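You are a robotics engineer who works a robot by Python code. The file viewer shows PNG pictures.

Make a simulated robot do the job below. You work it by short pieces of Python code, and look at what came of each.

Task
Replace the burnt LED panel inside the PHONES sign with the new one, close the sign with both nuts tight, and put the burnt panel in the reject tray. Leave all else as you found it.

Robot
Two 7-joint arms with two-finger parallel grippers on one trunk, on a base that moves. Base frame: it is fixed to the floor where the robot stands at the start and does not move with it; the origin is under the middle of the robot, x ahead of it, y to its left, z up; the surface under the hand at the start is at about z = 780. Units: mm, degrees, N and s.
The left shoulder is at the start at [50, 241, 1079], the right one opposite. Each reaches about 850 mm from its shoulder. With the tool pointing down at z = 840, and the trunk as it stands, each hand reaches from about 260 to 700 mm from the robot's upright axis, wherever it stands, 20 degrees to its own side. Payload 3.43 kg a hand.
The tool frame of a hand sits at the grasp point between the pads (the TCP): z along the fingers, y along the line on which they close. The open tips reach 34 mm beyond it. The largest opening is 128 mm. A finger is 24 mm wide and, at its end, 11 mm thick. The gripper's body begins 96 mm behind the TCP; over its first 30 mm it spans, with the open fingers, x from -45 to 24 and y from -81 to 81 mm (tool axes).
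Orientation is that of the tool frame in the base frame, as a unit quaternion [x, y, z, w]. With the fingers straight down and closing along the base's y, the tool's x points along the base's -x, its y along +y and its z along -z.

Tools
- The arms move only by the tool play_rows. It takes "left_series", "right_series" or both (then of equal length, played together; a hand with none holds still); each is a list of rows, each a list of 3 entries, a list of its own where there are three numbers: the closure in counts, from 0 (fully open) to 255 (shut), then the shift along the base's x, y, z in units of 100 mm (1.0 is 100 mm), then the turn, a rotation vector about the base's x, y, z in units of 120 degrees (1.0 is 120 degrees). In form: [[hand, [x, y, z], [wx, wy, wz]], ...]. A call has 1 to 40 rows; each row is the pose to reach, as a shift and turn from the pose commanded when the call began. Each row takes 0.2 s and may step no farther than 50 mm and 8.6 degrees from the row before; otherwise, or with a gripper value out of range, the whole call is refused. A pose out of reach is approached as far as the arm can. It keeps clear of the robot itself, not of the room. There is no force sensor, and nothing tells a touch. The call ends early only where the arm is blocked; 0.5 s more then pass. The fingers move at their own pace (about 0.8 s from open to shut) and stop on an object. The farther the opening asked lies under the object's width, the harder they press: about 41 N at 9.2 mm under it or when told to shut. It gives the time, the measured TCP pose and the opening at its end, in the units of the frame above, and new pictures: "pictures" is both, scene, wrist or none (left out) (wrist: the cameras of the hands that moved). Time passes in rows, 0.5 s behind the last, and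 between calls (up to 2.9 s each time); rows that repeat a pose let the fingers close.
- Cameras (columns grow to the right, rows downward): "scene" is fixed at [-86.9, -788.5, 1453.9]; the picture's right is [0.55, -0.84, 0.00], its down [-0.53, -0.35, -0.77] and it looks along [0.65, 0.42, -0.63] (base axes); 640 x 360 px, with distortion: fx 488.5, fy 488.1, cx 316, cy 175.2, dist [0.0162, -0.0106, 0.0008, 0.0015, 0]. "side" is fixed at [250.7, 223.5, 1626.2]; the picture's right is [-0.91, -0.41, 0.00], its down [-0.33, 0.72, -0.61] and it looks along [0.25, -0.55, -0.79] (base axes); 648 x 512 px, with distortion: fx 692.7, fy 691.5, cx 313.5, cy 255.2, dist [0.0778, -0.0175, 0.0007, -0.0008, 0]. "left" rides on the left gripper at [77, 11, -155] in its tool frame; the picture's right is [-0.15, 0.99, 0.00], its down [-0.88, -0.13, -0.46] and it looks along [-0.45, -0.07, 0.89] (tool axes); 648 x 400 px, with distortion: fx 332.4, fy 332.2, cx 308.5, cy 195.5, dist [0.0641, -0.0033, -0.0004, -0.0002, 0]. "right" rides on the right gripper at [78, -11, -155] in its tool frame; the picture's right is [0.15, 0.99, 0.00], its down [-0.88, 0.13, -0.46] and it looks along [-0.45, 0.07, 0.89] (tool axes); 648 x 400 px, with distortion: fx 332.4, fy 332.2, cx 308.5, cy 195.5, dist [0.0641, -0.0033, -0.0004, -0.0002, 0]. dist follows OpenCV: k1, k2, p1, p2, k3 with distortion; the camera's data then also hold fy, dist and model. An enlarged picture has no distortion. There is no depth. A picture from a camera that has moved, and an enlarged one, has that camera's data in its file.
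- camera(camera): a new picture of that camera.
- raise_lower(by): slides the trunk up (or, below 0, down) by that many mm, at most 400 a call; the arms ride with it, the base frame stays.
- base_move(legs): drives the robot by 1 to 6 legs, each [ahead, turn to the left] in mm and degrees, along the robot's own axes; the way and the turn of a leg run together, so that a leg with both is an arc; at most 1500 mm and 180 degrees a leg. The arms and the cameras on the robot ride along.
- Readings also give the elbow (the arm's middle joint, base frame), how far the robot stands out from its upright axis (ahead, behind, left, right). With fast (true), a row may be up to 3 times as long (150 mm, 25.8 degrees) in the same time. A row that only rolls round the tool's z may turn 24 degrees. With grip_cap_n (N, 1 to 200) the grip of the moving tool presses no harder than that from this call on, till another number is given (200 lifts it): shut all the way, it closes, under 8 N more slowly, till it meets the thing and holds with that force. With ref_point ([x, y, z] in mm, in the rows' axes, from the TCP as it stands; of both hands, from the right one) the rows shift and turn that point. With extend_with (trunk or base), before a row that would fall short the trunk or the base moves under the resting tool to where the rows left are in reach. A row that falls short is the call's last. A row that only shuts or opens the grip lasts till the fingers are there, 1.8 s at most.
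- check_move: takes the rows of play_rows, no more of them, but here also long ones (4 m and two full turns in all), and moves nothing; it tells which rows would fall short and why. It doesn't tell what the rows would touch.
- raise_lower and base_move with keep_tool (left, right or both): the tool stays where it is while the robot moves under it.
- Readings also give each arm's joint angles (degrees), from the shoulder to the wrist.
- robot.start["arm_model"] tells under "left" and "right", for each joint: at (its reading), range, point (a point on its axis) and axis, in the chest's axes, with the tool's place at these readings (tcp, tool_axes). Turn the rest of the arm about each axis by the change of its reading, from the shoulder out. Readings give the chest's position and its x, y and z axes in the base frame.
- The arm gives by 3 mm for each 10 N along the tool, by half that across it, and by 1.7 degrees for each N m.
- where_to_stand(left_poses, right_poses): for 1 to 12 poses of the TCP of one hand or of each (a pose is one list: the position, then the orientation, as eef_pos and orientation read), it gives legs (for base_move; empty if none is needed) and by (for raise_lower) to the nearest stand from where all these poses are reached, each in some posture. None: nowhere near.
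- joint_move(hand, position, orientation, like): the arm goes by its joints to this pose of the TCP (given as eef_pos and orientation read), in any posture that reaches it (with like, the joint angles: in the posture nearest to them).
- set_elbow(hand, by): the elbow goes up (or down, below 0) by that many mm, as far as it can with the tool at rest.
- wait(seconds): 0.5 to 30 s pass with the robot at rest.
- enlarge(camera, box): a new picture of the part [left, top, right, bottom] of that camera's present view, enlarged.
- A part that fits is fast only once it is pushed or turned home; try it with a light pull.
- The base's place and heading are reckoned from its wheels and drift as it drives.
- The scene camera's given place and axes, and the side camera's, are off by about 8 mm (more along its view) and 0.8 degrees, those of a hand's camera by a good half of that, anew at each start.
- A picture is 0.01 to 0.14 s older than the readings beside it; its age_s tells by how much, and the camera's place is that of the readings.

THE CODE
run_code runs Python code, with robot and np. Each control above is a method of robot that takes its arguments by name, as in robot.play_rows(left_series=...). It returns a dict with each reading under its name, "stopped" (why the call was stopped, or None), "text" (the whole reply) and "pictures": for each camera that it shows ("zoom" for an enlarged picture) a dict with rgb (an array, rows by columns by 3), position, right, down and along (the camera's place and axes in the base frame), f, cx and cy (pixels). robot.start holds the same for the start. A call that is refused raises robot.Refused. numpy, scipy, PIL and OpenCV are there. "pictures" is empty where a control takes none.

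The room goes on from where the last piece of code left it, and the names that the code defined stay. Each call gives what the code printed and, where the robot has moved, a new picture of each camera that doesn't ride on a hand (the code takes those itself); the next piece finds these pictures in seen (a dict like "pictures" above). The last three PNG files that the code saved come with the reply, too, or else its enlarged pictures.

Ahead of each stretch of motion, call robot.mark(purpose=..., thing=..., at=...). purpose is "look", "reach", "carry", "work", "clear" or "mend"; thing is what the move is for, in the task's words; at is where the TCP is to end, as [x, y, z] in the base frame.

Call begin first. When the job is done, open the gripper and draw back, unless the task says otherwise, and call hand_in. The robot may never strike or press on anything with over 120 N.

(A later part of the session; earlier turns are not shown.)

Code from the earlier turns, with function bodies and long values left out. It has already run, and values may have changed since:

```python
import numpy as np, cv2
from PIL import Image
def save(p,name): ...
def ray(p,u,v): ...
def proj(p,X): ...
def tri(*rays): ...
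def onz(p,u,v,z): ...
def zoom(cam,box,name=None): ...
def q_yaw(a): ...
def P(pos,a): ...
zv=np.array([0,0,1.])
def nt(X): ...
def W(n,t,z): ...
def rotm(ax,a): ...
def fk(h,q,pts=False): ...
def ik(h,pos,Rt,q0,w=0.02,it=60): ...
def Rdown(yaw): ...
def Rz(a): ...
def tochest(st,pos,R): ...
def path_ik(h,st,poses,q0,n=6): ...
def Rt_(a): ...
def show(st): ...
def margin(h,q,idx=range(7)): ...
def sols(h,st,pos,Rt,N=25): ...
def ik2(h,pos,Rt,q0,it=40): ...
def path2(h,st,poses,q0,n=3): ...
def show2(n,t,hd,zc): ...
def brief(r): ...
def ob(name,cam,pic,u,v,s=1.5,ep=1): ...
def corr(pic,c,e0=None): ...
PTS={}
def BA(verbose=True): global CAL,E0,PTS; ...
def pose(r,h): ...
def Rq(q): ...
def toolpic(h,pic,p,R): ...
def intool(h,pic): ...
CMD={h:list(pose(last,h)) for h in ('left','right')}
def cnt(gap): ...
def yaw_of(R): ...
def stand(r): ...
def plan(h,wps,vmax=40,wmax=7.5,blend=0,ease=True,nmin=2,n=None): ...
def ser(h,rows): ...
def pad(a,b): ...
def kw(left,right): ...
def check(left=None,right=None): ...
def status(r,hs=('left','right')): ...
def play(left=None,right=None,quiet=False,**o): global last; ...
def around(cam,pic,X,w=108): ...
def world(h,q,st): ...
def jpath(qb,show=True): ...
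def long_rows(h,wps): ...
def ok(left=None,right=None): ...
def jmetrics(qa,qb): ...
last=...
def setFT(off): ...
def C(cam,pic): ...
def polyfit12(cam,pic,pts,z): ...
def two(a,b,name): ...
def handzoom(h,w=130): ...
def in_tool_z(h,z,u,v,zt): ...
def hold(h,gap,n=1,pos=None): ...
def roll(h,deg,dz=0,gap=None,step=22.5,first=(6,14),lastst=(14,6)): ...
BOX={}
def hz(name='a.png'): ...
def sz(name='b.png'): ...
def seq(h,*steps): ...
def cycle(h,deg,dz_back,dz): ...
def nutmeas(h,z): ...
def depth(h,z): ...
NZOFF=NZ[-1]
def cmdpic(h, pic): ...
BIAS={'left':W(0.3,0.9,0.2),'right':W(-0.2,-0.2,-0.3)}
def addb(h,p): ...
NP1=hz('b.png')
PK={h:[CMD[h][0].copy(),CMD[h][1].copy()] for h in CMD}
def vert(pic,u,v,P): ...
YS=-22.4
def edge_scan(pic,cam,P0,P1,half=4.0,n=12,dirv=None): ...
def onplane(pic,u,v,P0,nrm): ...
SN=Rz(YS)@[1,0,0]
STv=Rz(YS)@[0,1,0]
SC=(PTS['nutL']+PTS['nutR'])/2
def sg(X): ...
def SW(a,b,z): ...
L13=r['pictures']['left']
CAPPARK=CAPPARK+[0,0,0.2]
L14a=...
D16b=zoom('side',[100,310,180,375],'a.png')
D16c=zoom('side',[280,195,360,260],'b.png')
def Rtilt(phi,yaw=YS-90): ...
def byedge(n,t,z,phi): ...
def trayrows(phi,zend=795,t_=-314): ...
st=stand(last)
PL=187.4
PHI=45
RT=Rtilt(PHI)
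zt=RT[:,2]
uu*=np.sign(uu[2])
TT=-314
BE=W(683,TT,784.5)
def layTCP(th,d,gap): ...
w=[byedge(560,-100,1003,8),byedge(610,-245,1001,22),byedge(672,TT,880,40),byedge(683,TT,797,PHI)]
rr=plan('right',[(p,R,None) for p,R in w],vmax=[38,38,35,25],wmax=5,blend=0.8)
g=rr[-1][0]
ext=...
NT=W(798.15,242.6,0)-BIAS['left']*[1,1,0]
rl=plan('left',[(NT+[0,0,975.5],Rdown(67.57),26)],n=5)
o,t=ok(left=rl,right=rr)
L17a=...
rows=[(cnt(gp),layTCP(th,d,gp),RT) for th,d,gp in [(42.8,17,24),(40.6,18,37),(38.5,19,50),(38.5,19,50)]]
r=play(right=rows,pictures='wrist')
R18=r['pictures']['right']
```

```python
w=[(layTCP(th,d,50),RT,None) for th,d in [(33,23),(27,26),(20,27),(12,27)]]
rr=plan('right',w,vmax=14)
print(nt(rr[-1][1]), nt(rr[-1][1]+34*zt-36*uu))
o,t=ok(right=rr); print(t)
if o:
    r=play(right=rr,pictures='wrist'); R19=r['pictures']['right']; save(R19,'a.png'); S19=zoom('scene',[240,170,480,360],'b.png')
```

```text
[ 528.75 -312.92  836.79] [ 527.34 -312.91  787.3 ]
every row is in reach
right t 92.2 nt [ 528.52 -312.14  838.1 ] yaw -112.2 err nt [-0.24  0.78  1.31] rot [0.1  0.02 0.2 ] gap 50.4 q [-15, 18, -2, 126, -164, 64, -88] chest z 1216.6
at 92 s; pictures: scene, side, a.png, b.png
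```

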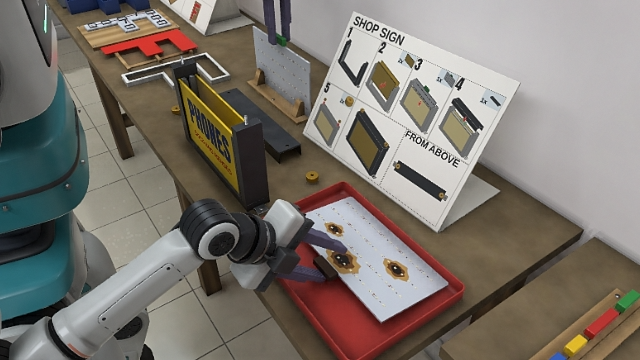

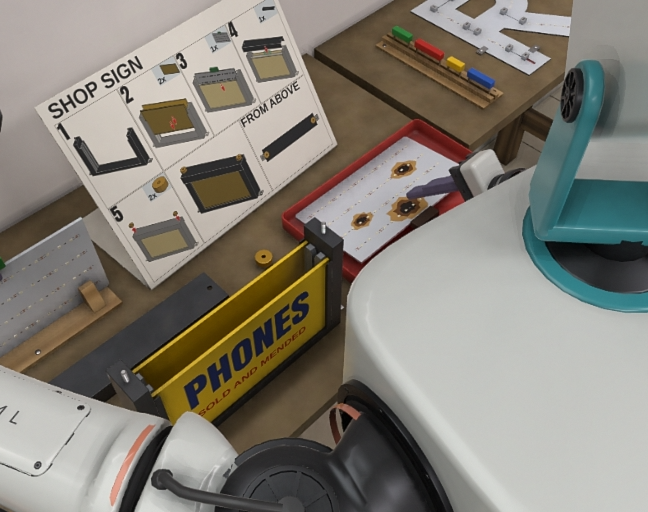

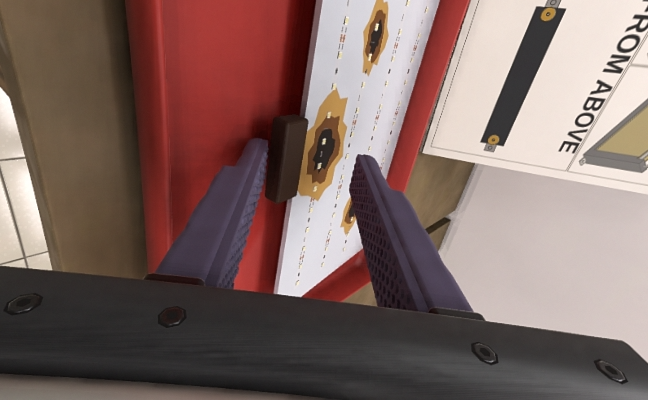

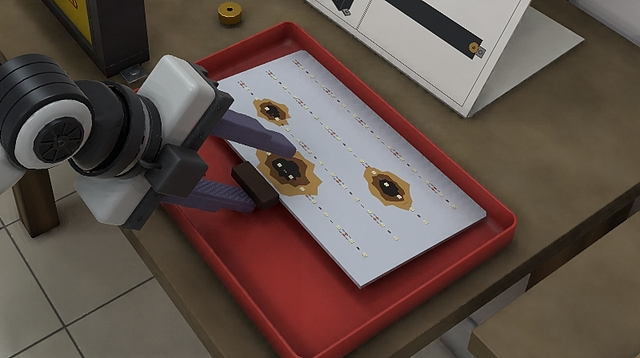

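```python
p0=CMD['right'][0]
w1=[(p0-18*SN+1*zv,RT,None),(p0-26*SN+30*zv,RT,None),(W(545,-290,930),Rtilt(28),None)]
w2=[(W(640,-200,915),Rtilt(0,-112),42),(PK['right'][0]+[0,0,70],PK['right'][1],None),(PK['right'][0]+[0,0,30],None,None)]
rr=plan('right',w1+w2,vmax=[8,20,30,35,35,25],wmax=6,blend=0.6)
print(len(rr),[nt(x[1]) for x in rr])
print(ok(right=rr+[(rr[-1][0],PK['right'][0],PK['right'][1])])[1])
```

```text
18 [array([ 524.43, -312.89,  837.03]), array([ 516.58, -312.84,  837.47]), array([ 509.58, -312.79,  843.9 ]), array([ 505.4 , -312.27,  861.79]), array([ 513.39, -307.01,  882.71]), array([ 528.04, -299.13,  904.63]), array([ 543.23, -290.13,  924.04]), array([ 561.86, -274.03,  927.34]), array([ 581.86, -255.08,  924.18]), array([ 601.87, -236.13,  921.02]), array([ 621.87, -217.18,  917.86]), array([ 639.3 , -195.28,  913.53]), array([ 649.2 , -164.73,  905.74]), array([ 657.62, -132.47,  897.27]), array([ 665.9 , -100.72,  888.55]), array([669.92, -85.3 , 871.68]), array([670. , -85. , 853.4]), array([670. , -85. , 844.8])]
every row is in reach
at 92 s; pictures: scene, side
```

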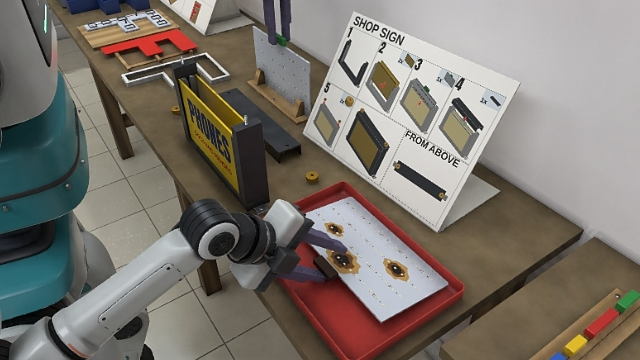

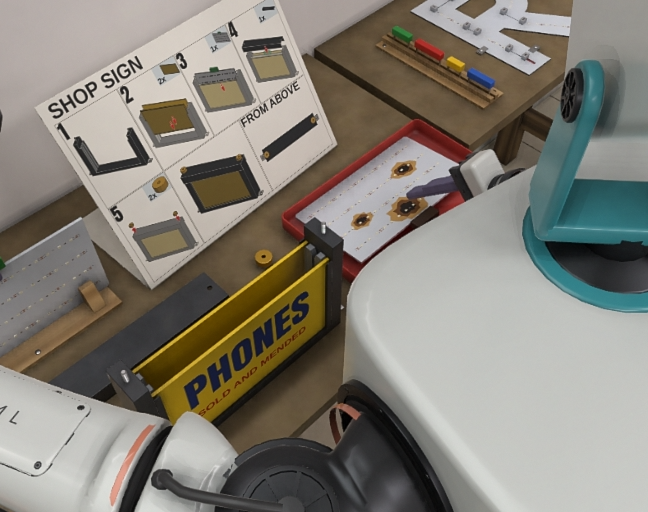

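```python
robot.mark(purpose='clear',thing='burnt LED panel',at=[float(x) for x in W(600,-250,960)])
rr=plan('right',w1+[(W(600,-250,965),Rtilt(0,-112),42)],vmax=[7,20,30,35],wmax=6,blend=0.6)
o,t=ok(right=rr); print(t)
if o:
    r=play(right=rr,pictures='wrist'); R20=r['pictures']['right']; save(R20,'a.png'); print(nt(r['right_elbow']))
```

```text
every row is in reach
right t 95.8 nt [ 600.6 -251.1  965.9] yaw -112.0 err nt [ 0.6 -1.1  0.9] rot [ 0.22  0.13 -0.02] gap 43.1 q [59, 25, -47, 91, -120, 116, -53] chest z 1218.1
[ 369.29 -400.42 1081.2 ]
at 96 s; pictures: scene, side, a.png
```

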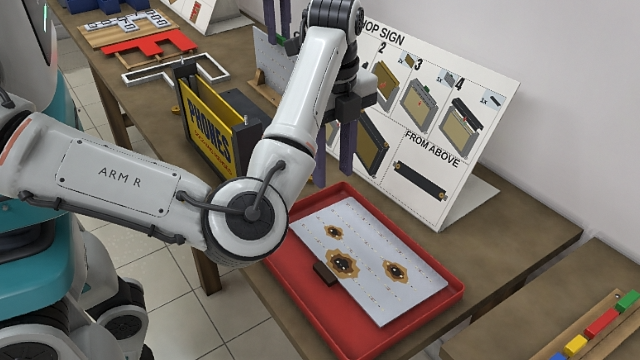

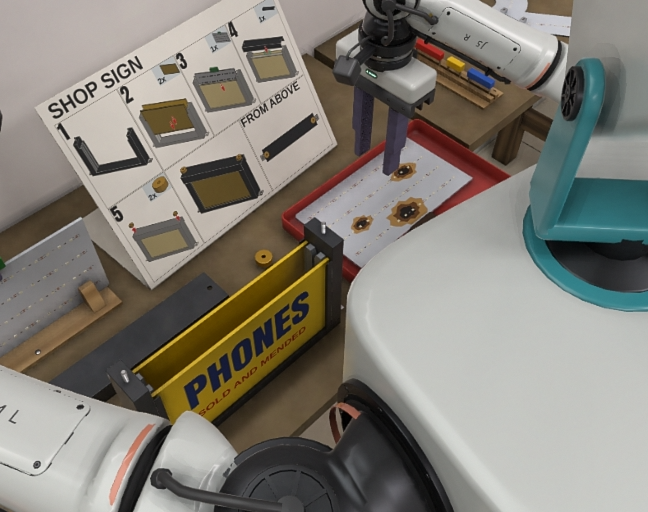

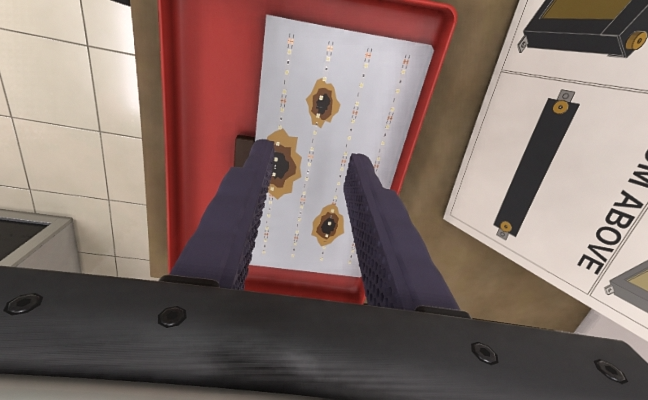

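```python
robot.mark(purpose='reach',thing='right nut',at=[float(x) for x in PK['right'][0]])
r=robot.set_elbow(hand='right',by=160); last=r; status(r); print(nt(r['right_elbow']))
cl=C('left',intool('left',L17a))
P4=np.array([in_tool_z('left',L17a,u,v,18) for u,v in [(278,118),(335,108),(313,320),(364,315)]]); print(P4,P4.mean(0))
def tabdepth(h,pic,pts):
    zs=np.linspace(12,26,57); Ls=[]
    for z in zs:
        P=np.array([in_tool_z(h,pic,u,v,z) for u,v in pts]); Ls.append(((P[0]+P[1]-P[2]-P[3])/2)[0])
    return zs,np.array(Ls)
print(in_tool_z('left',L14a,307.5,128,1012-957),in_tool_z('left',L14a,336.5,323,1012-957))
```

```text
left t 97.7 nt [797.19 242.81 977.1 ] yaw 67.4 err nt [-0.66  1.11  1.6 ] rot [-0.13 -0.19 -0.16] gap 26.3 q [94, 41, -98, 58, -84, 87, -62] chest z 1214.8
right t 97.7 nt [ 600.09 -251.19  965.5 ] yaw -112.2 err nt [ 0.09 -1.19  0.5 ] rot [ 0.22  0.13 -0.17] gap 43.1 q [97, 35, -102, 92, -84, 82, -46] chest z 1214.8
[ 373.27 -446.05 1242.7 ]
[[ 24.92  -5.36  18.  ]
 [ 25.29   6.23  18.  ]
 [-22.98  -5.53  18.  ]
 [-23.41   5.89  18.  ]] [ 0.96  0.31 18.  ]
[24.61  0.77 55.  ] [-23.51   0.38  55.  ]
at 98 s; pictures: scene, side
```

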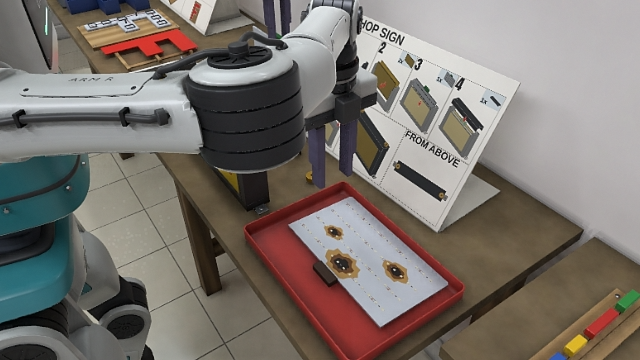

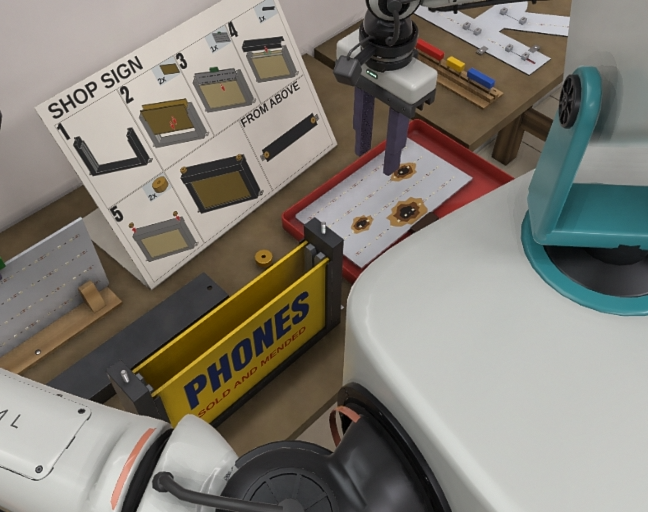

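```python
NT=CMD['left'][0]+CMD['left'][1]@np.array([0.6,0.2,0])
rr=plan('right',[(W(650,-165,930),PK['right'][1],None),(PK['right'][0]+[0,0,65],None,None),(PK['right'][0],None,None)],vmax=[35,35,22],blend=0.7)
rl=[(cnt(gp),NT.copy(),CMD['left'][1].copy()) for gp in (26,18,0,0)]
o,t=ok(left=rl,right=rr); print(t)
robot.mark(purpose='reach',thing='new LED panel and right nut',at=[float(x) for x in NT])
if o:
    r=play(left=rl,right=rr,pictures='wrist')
    L21a=zoom('left',[230,110,390,250],'b.png'); R21=zoom('right',BOX['right']); two(NP1[1],R21,'a.png')
```

```text
every row is in reach
left t 100.3 nt [796.99 241.98 977.  ] yaw 67.4 err nt [-0.66  0.88  1.5 ] rot [-0.06 -0.09 -0.16] gap 11.2 q [94, 41, -98, 58, -84, 87, -61] chest z 1214.9
right t 100.3 nt [670.6  -84.54 815.4 ] yaw -112.0 err nt [0.6  0.46 0.6 ] rot [ 0.22  0.13 -0.02] gap 43.1 q [78, -2, -105, 51, -90, 72, -47] chest z 1214.9
at 100 s; pictures: scene, side, b.png, a.png
```

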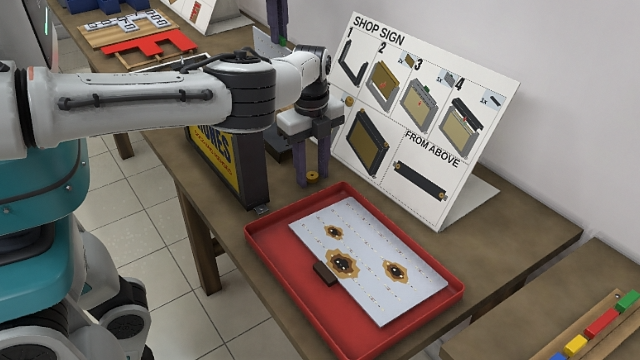

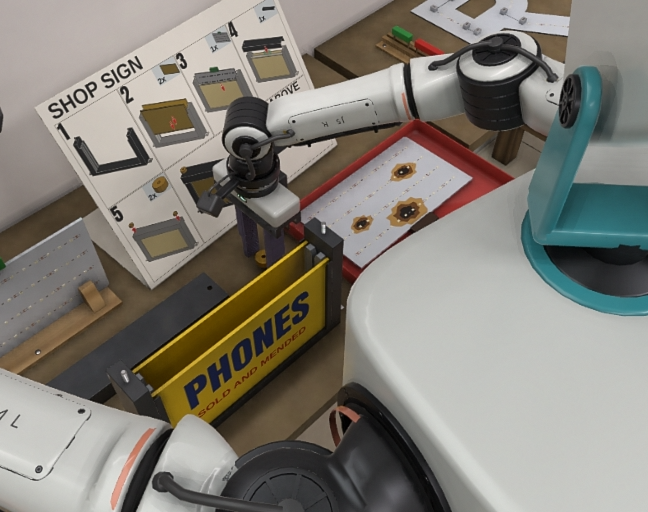

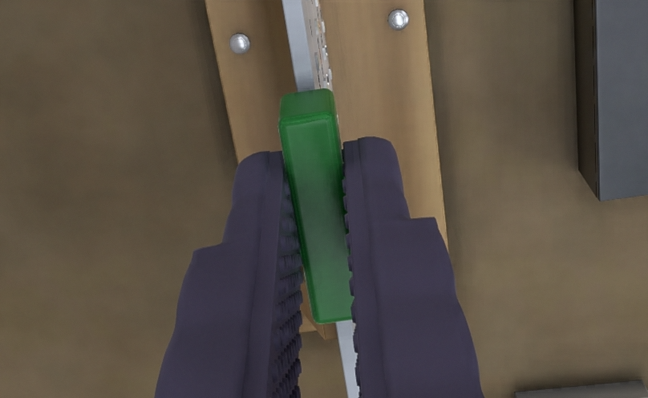

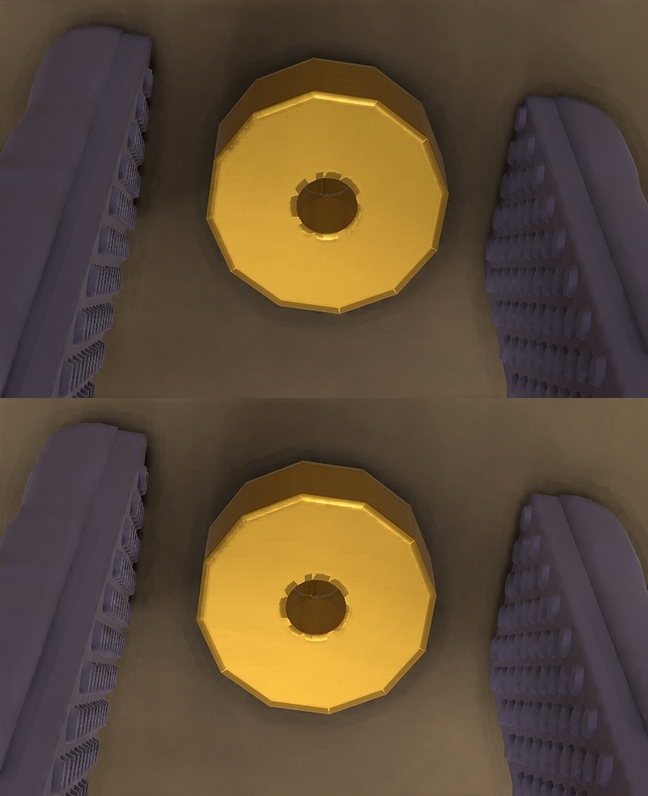

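```python
d=in_tool_z('right',R21,316,209,20.2)-in_tool_z('right',R21,324,204.5,20.2); print(d)
pr=CMD['right'][0]+CMD['right'][1]@d
r=play(right=hold('right',12,2,pr))
R22=zoom('right',BOX['right']); two(NZOFF[1],R22,'a.png')
WAIT=W(570,-195,1045)
robot.mark(purpose='carry',thing='new LED panel',at=[float(x) for x in SW(0,0,1170)])
rr=plan('right',[(pr+[0,0,40],None,None),(W(665,-110,935),30,None),(W(620,-160,1030),55,None),(WAIT,42,None)],vmax=[25,35,35,35],wmax=8,blend=0.7)
rl=plan('left',[(NT+[0,0,15],None,None),(NT+[0,0,90],None,None),(W(740,205,1150),None,None),(W(640,120,1192),None,None)],vmax=[8,22,28,25],blend=0.8,n=len(rr))
print(len(rr))
o,t=ok(left=rl,right=rr); print(t)
if o:
    r=play(left=rl,right=rr,pictures='wrist'); two(r['pictures']['left'],r['pictures']['right'],'b.png')
    L23a=zoom('left',[230,110,390,250]); two(L21a,L23a,'c.png')
```

```text
[-0.68 -0.8   0.  ]
right t 101.0 nt [669.85 -86.14 816.7 ] yaw -112.0 err nt [ 0.64 -0.47  1.9 ] rot [ 0.22  0.13 -0.02] gap 25.1 q [78, -2, -105, 51, -90, 72, -47] chest z 1214.9
19
every row is in reach
left t 105.3 nt [ 640.72  120.49 1191.9 ] yaw 67.4 err nt [ 0.72  0.49 -0.1 ] rot [-0.06 -0.09 -0.16] gap 11.2 q [119, 39, -93, 89, -67, 106, -26] chest z 1215.9
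right t 105.3 nt [ 571.38 -196.68 1044.3 ] yaw 15.1 err nt [ 1.38 -1.68 -0.7 ] rot [0.04 0.16 0.06] gap 25.1 q [100, 32, -91, 98, -81, 92, -162] chest z 1215.9
at 105 s; pictures: scene, side, a.png, b.png, c.png
```

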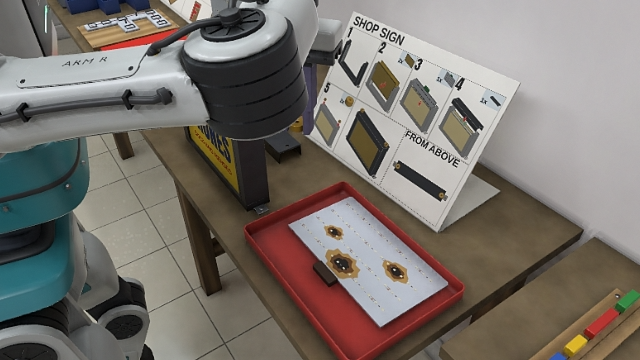

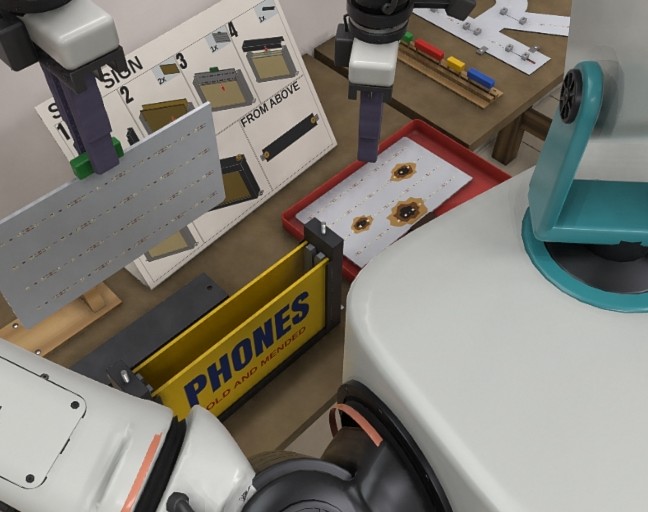

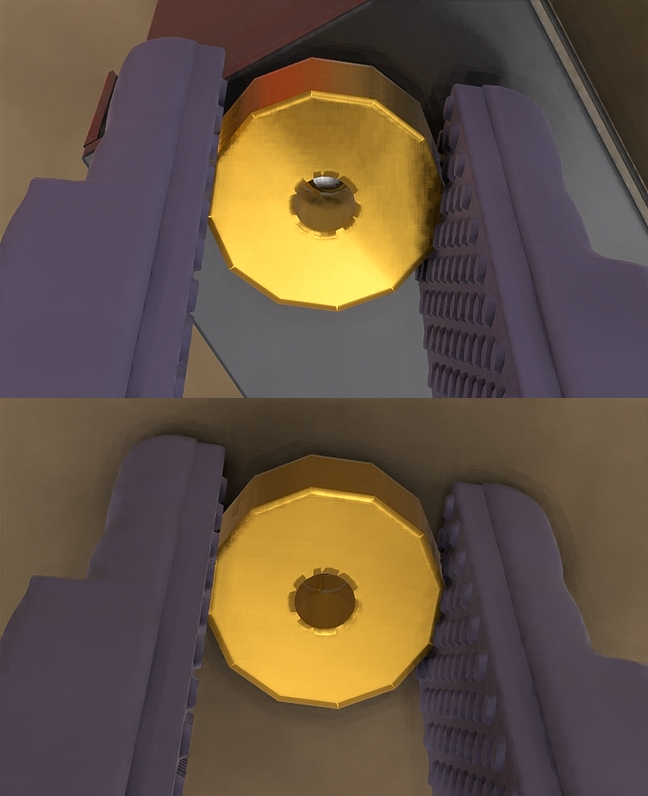

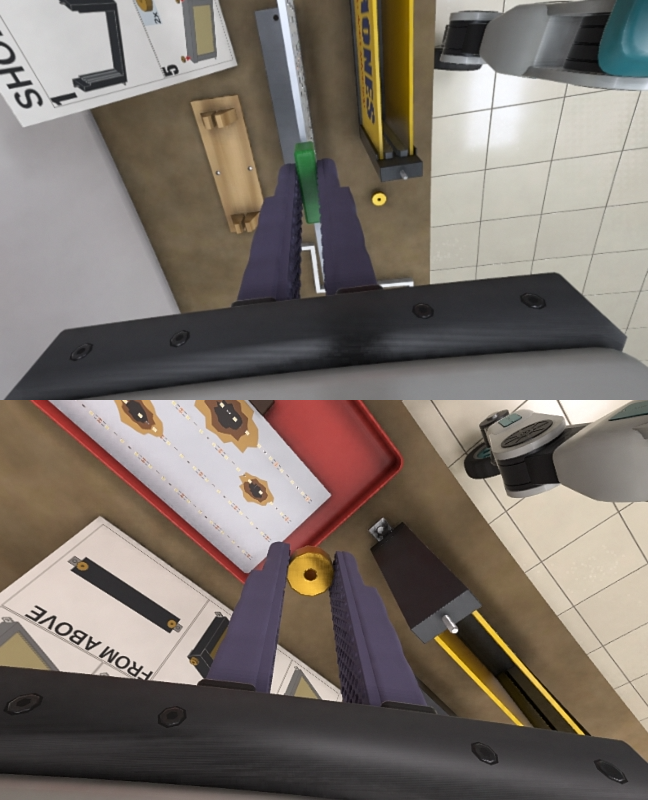

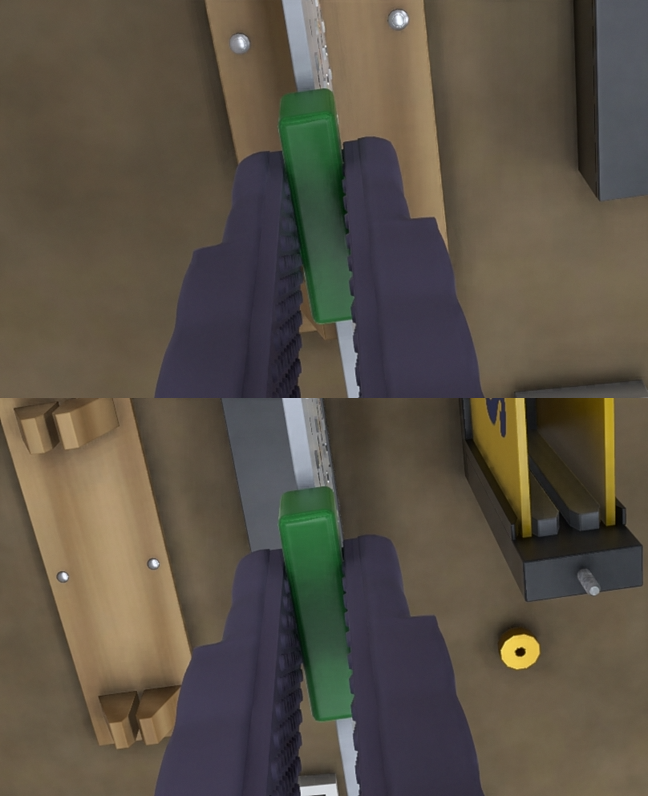

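```python
INS=SC-BIAS['left']*[1,1,0]+STv*0.3+SN*(-0.3)
rl=plan('left',[(INS+[12,0,1192],Rdown(YS+90),None),(INS+[0,0,1168],None,None)],vmax=[28,14],blend=0.7)
o,t=ok(left=rl); print(t)
if o:
    r=play(left=rl,pictures='wrist'); L24=r['pictures']['left']
    R24=robot.camera(camera='right')['pictures']['right']; two(L24,R24,'a.png')
    D24l=zoom('side',[100,330,180,395]); D24r=zoom('side',[280,205,360,270]); Image.fromarray(np.hstack([D24l['rgb'],D24r['rgb']])).save('b.png')
    R24a=zoom('right',[405,180,535,270],'c.png')
```

```text
every row is in reach
left t 107.2 nt [ 536.33   64.4  1168.3 ] yaw 67.4 err nt [-0.2  -0.06  0.3 ] rot [-0.13 -0.19 -0.19] gap 11.2 q [121, 37, -91, 109, -61, 98, -4] chest z 1216.3
at 107 s; pictures: scene, side, a.png, b.png, c.png
```

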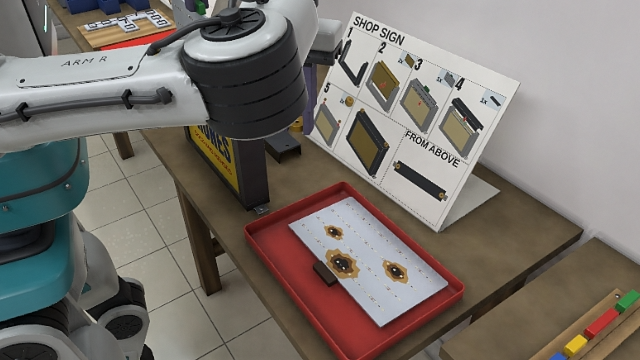

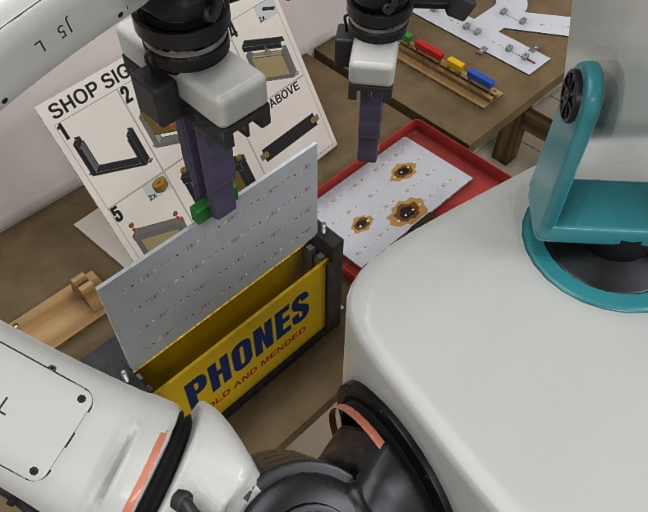

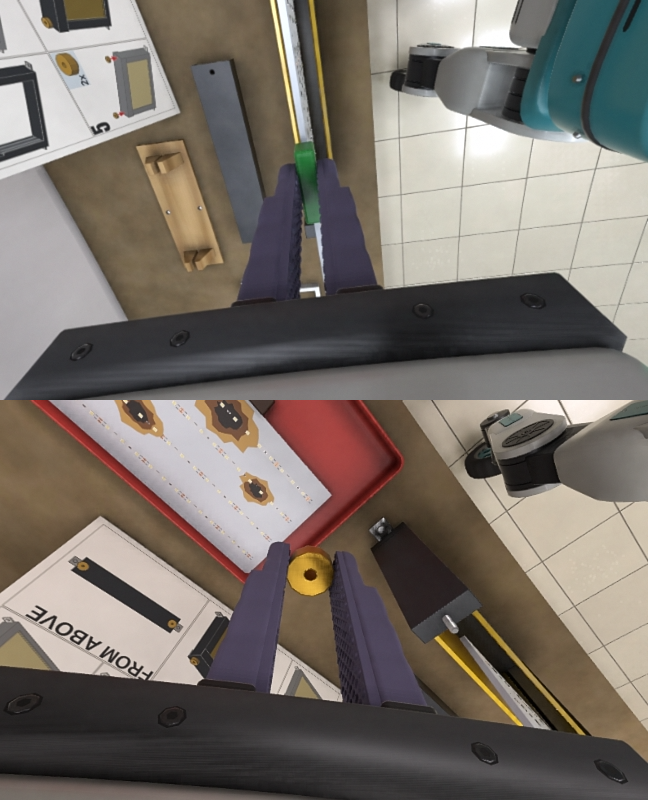

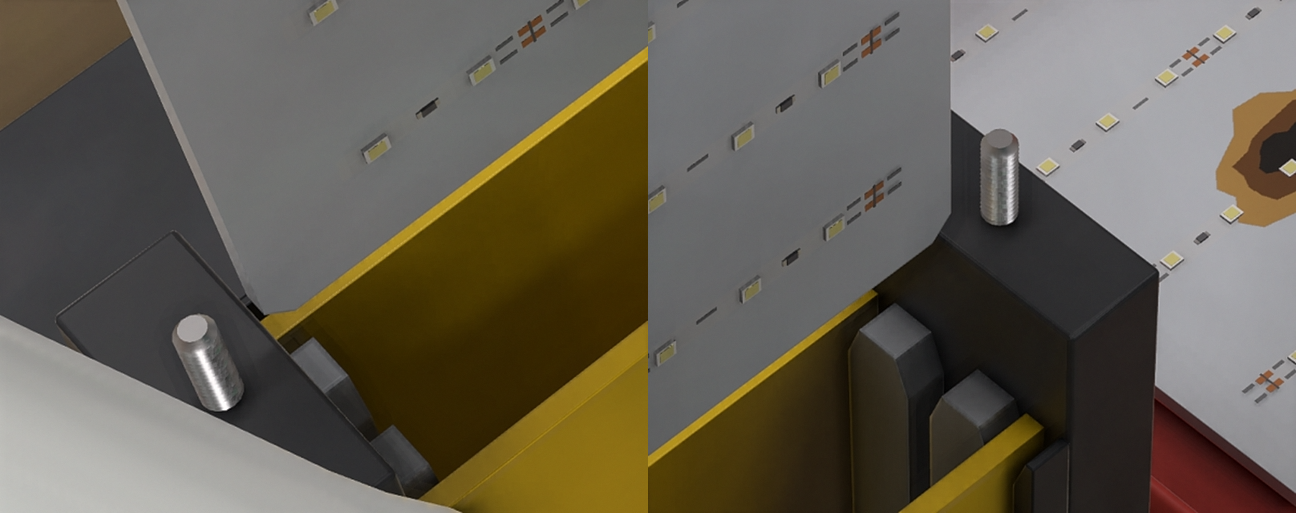

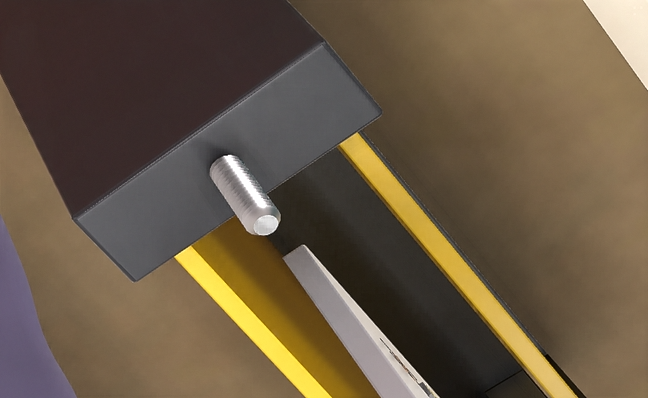

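```python
R24a=addb('right',cmdpic('right',R24a)); cR=C('right',R24a)
sR=onz(cR,266,224,990.3); print('stud by right cam',sg(sR),sg(PTS['studR']),[sg(onz(cR,u,v,972.1)) for u,v in [(136,281),(381,113),(73,220),(324,41)]])
cR2=dict(cR); cR2['position']=cR['position']+(PTS['studR']-sR)*[1,1,0]
X,e=tri(ray(C('side',D24r),303,213),ray(cR2,304,243)); print('right corner front',sg(X),e)
print('by right cam',sg(onz(cR2,304,243,X[2])),sg(onz(cR2,283,258,X[2])))
print('stud side',sg(onz(C('side',D24r),353,138,990.3)),sg(onz(C('side',D24l),191,327,990.3)))
for z in (X[2],984.8):
    print('at z',z,sg(onz(C('side',D24r),303,213,z)),sg(onz(C('side',D24r),286,241,z-4)),sg(onz(C('side',D24l),263,314,z)),sg(onz(C('side',D24l),298,311,z-4)))
D24=robot.camera(camera='side')['pictures']['side']
D24t=zoom('side',[280,120,360,185]); D24u=zoom('side',[70,260,150,325]); Image.fromarray(np.hstack([D24u['rgb'],D24t['rgb']])).save('b.png')
```

```text
stud by right cam [  -0.62 -145.54  990.3 ] [   0.   -145.09  990.32] [array([  24.58, -136.19,  972.1 ]), array([ -25.77, -136.21,  972.1 ]), array([  25.08, -154.87,  972.1 ]), array([ -26.06, -154.91,  972.1 ])]
right corner front [  -2.11 -132.56  984.51] [0.0, 0.0]
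by right cam [  -2.1  -132.55  984.51] [   2.12 -132.37  984.51]
stud side [  -0.17 -145.25  990.3 ] [ -0.11 145.33 990.3 ]
at z 984.5114916971296 [  -2.12 -132.56  984.51] [  -1.92 -129.07  980.51] [ -1.66 136.46 984.51] [ -2.16 132.18 980.51]
at z 984.8 [  -2.29 -132.39  984.8 ] [  -2.1  -128.91  980.8 ] [ -1.83 136.51 984.8 ] [ -2.34 132.23 980.8 ]
at 107 s; pictures: b.png
```

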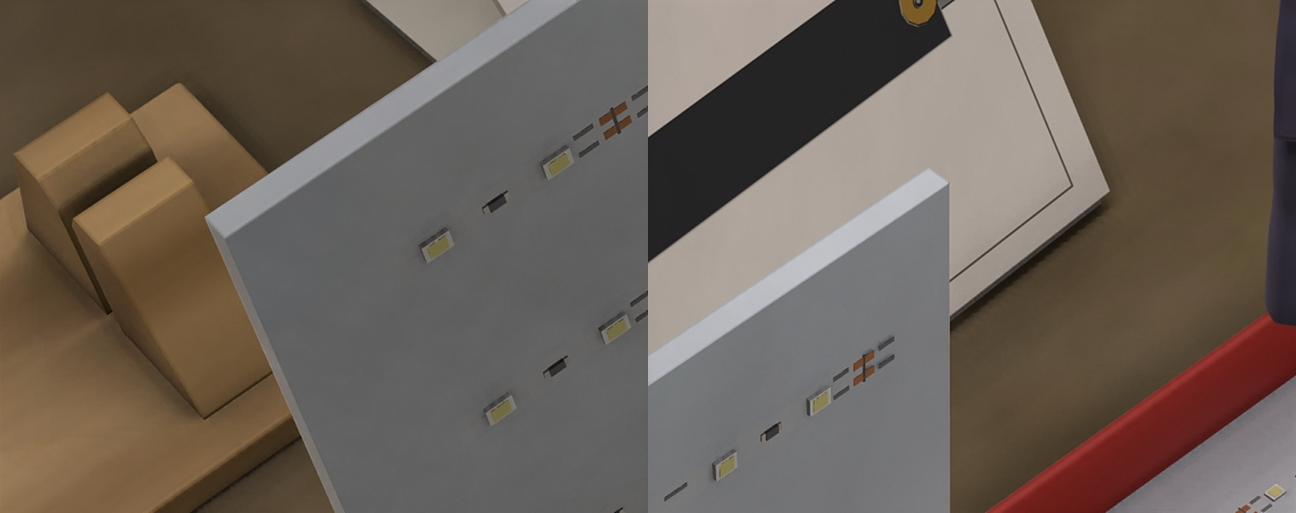

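```python
print([sg(onplane(C('side',p),u,v,SW(-2.0,0,0),SN)) for p,u,v in [(D24u,225,238),(D24t,301,182)]])
INS=INS-STv*1.8
robot.mark(purpose='work',thing='new LED panel',at=[float(x) for x in INS+[0,0,983]])
r=play(left=plan('left',[(INS+[0,0,1165],None,None),(INS+[0,0,1136],None,None)],vmax=[3,10]))
D25l=zoom('side',[100,340,180,405]); D25r=zoom('side',[280,215,360,280]); Image.fromarray(np.hstack([D25l['rgb'],D25r['rgb']])).save('b.png')
R25a=zoom('right',[405,180,535,270],'c.png')
```

```text
[array([  -2.  ,  136.65, 1129.91]), array([  -2.  , -132.58, 1129.98])]
left t 108.6 nt [ 535.99   64.7  1136.2 ] yaw 67.4 err nt [-0.52  2.04  0.2 ] rot [-0.06 -0.09 -0.19] gap 11.2 q [118, 38, -92, 112, -64, 95, -3] chest z 1216.3
at 109 s; pictures: scene, side, b.png, c.png
```

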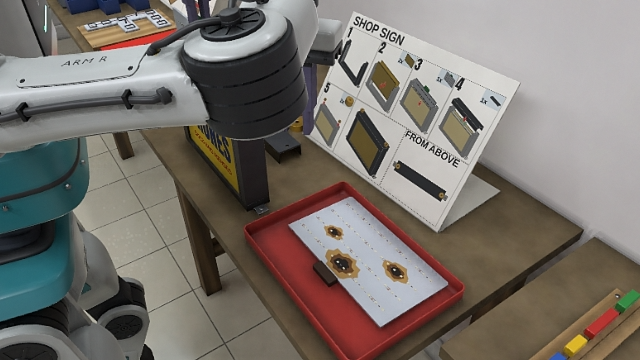

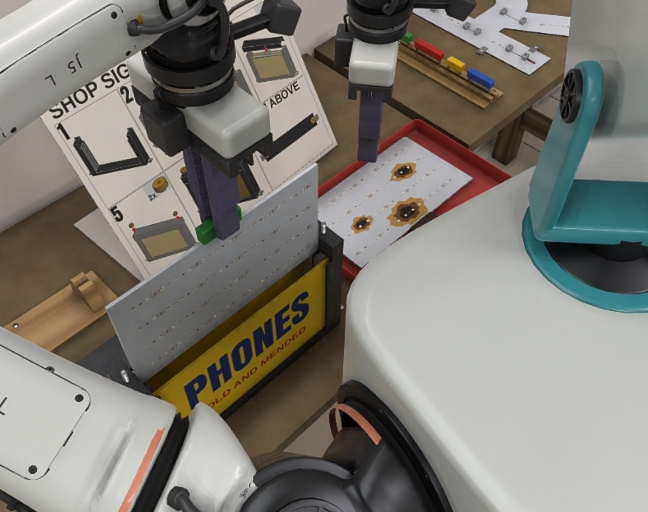

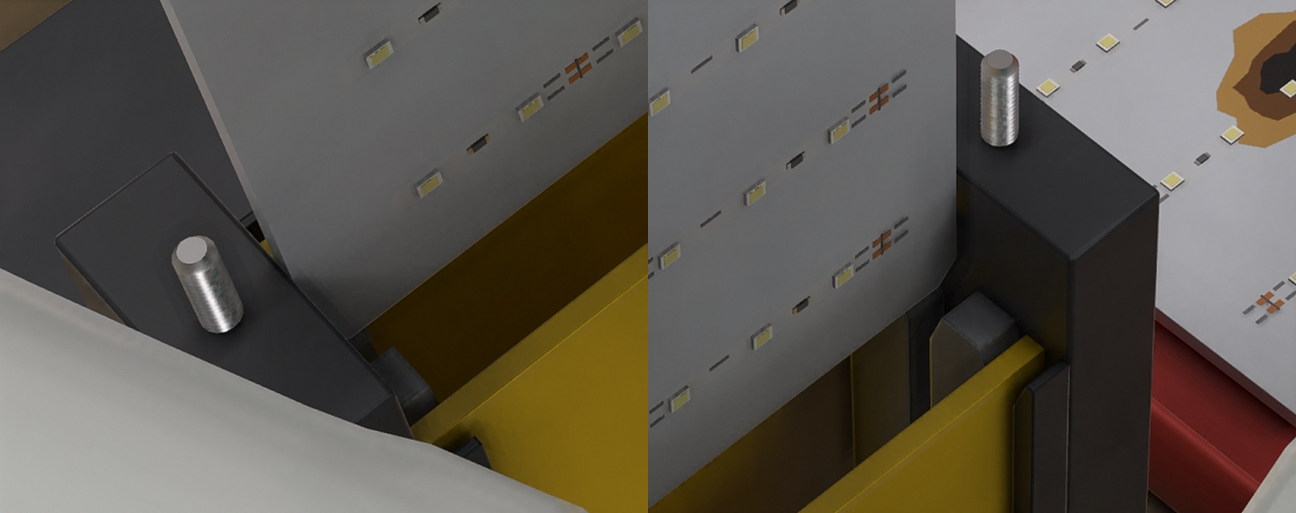

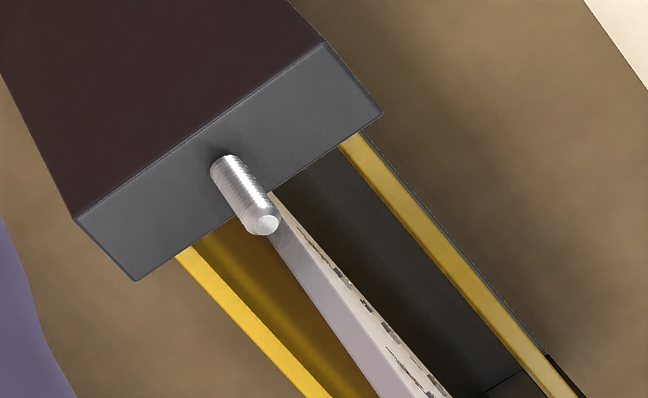

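```python
print(sg(onz(C('side',D25r),308,255,952.5)),sg(onz(C('side',D25r),292,285,948.5)), sg(onz(C('side',D25l),385,314,948.5)))
r=play(left=plan('left',[(INS+[0,0,1118],None,None)],vmax=7))
D26l=zoom('side',[100,340,180,405]); D26r=zoom('side',[280,215,360,280]); Image.fromarray(np.hstack([D26l['rgb'],D26r['rgb']])).save('b.png')
L26a=zoom('left',[230,110,390,250]); two(L23a,L26a,'c.png')
```

```text
[  -1.49 -134.25  952.5 ] [  -1.8  -130.39  948.5 ] [ -2.09 125.39 948.5 ]
left t 109.9 nt [ 536.7    65.09 1118.4 ] yaw 67.4 err nt [0.18 2.43 0.4 ] rot [-0.06 -0.09 -0.19] gap 11.2 q [117, 38, -94, 114, -66, 92, -3] chest z 1218.6
at 110 s; pictures: scene, side, b.png, c.png
```

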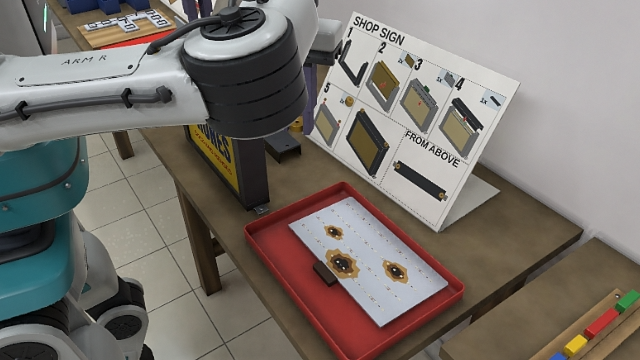

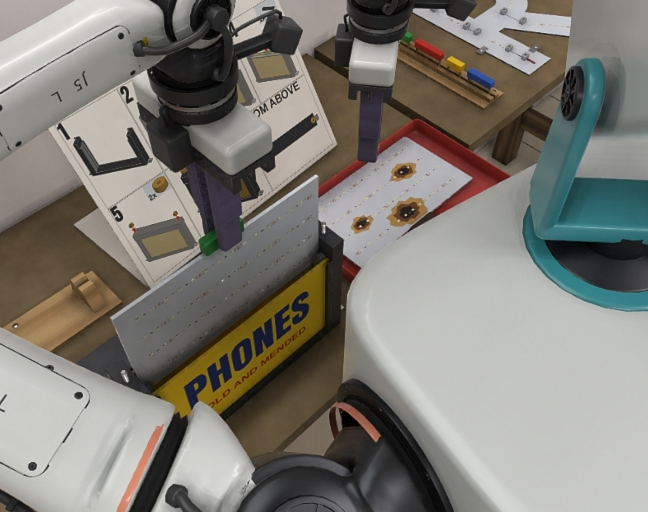

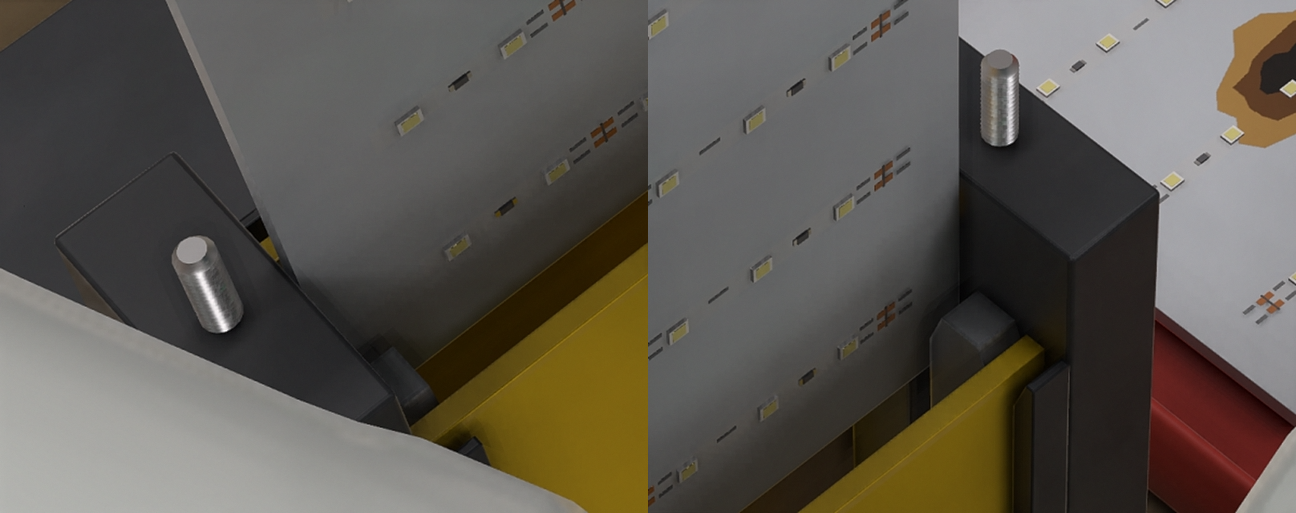

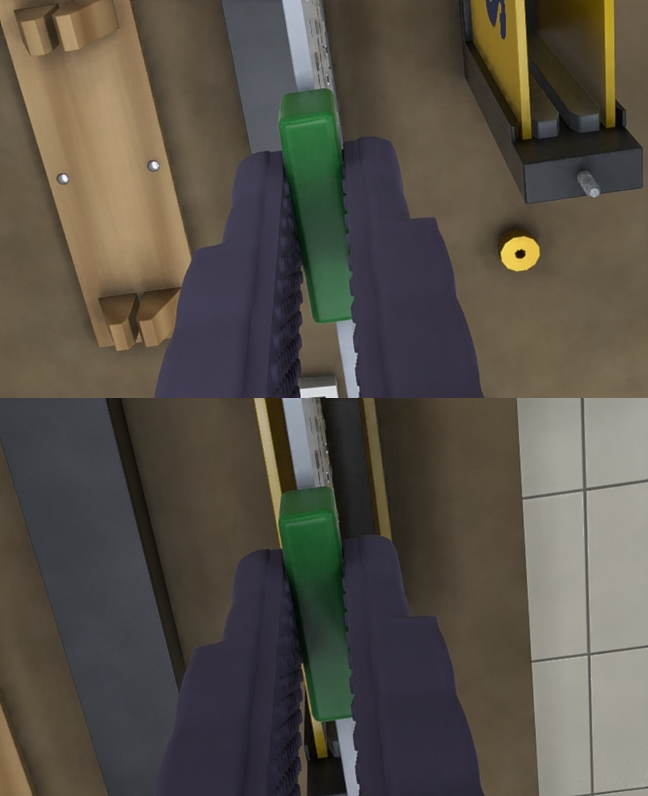

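```python
r=play(left=plan('left',[(INS+[0,0,1000],None,None),(INS+[0,0,990],None,None)],vmax=[18,8]))
e=pose(r,'left')[0][2]-990
if abs(e)<3 and not r['stopped']:
    r=play(left=plan('left',[(INS+[0,0,981.5],None,None)],n=3))
D27l=zoom('side',[100,350,180,420]); D27r=zoom('side',[280,210,360,280]); Image.fromarray(np.hstack([D27l['rgb'],D27r['rgb']])).save('b.png')
L27a=zoom('left',[230,110,390,250],'c.png')
```

```text
left t 112.2 nt [536.88  64.63 991.7 ] yaw 67.4 err nt [0.37 1.97 1.7 ] rot [-0.06 -0.09 -0.19] gap 11.2 q [104, 38, -104, 120, -83, 80, 1] chest z 1218.6
left t 113.1 nt [535.63  63.47 985.1 ] yaw 67.4 err nt [-0.89  0.81  3.6 ] rot [-0.13 -0.19 -0.19] gap 11.2 q [104, 38, -105, 120, -84, 79, 2] chest z 1218.7
at 113 s; pictures: scene, side, b.png, c.png
```

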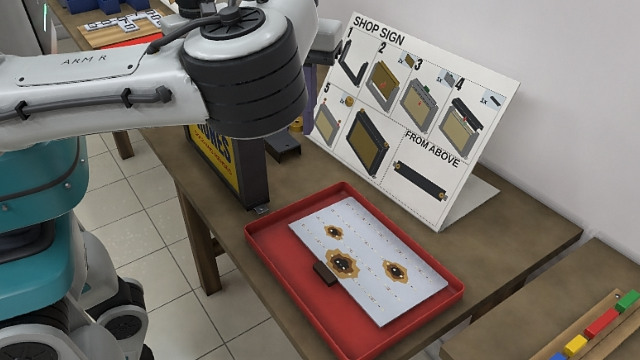

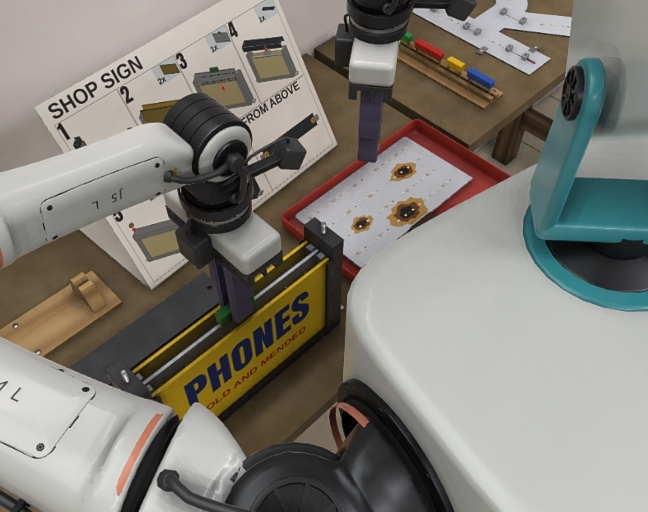

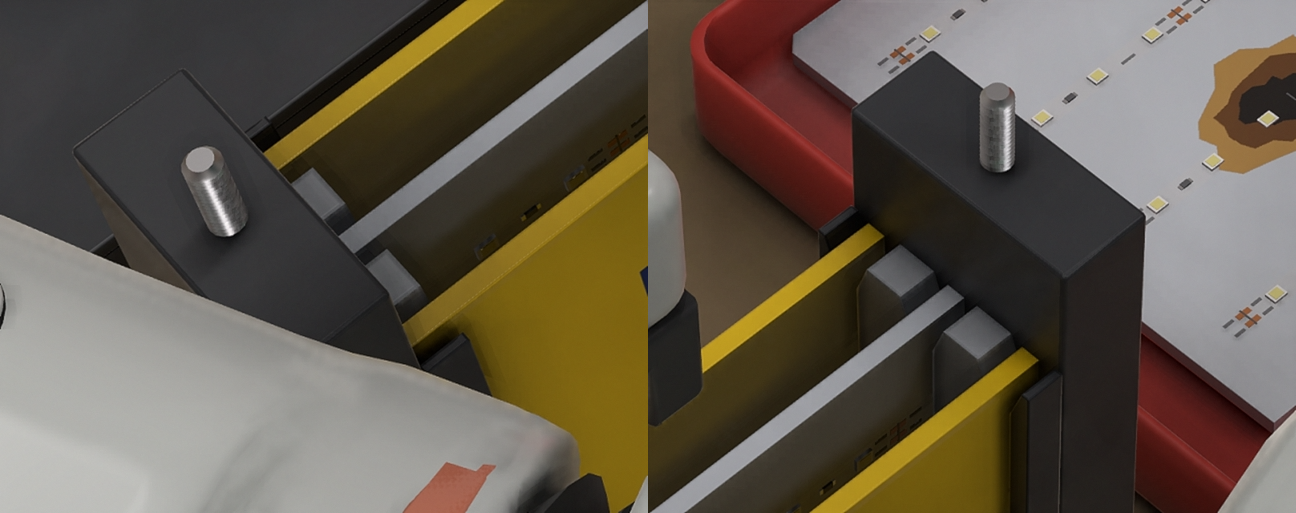

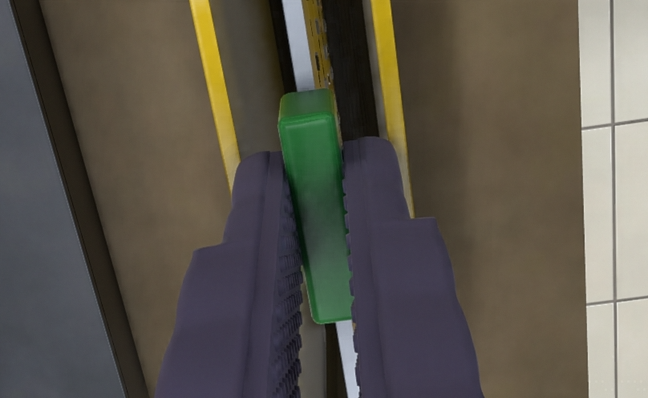

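```python
robot.mark(purpose='clear',thing='new LED panel',at=[float(x) for x in INS+[0,0,1030]])
r=play(left=hold('left',26,2,INS+[0,0,983.5]))
robot.mark(purpose='reach',thing='top cap of the sign',at=[float(x) for x in CAPPARK])
rl=plan('left',[(INS+[0,0,1018],None,None),(W(600,110,1030),None,60),(W(672,160,950),None,76),(CAPPARK,None,None)],vmax=[20,35,35,32],blend=0.7)
o,t=ok(left=rl); print(t)
if o:
    r=play(left=rl,pictures='wrist'); L28=r['pictures']['left']; two(L13,L28,'a.png')
    D28=zoom('side',[100,200,360,420],'c.png')
```

```text
left t 113.8 nt [535.66  63.38 985.  ] yaw 67.4 err nt [-0.85  0.72  1.5 ] rot [-0.13 -0.19 -0.19] gap 26.2 q [104, 38, -105, 120, -84, 79, 2] chest z 1218.6
every row is in reach
left t 116.8 nt [672.82 160.1  824.6 ] yaw 67.6 err nt [0.82 0.1  1.3 ] rot [ 0.22  0.13 -0.03] gap 75.5 q [87, 42, -114, 89, -92, 64, -31] chest z 1216.2
at 117 s; pictures: scene, side, a.png, c.png
```

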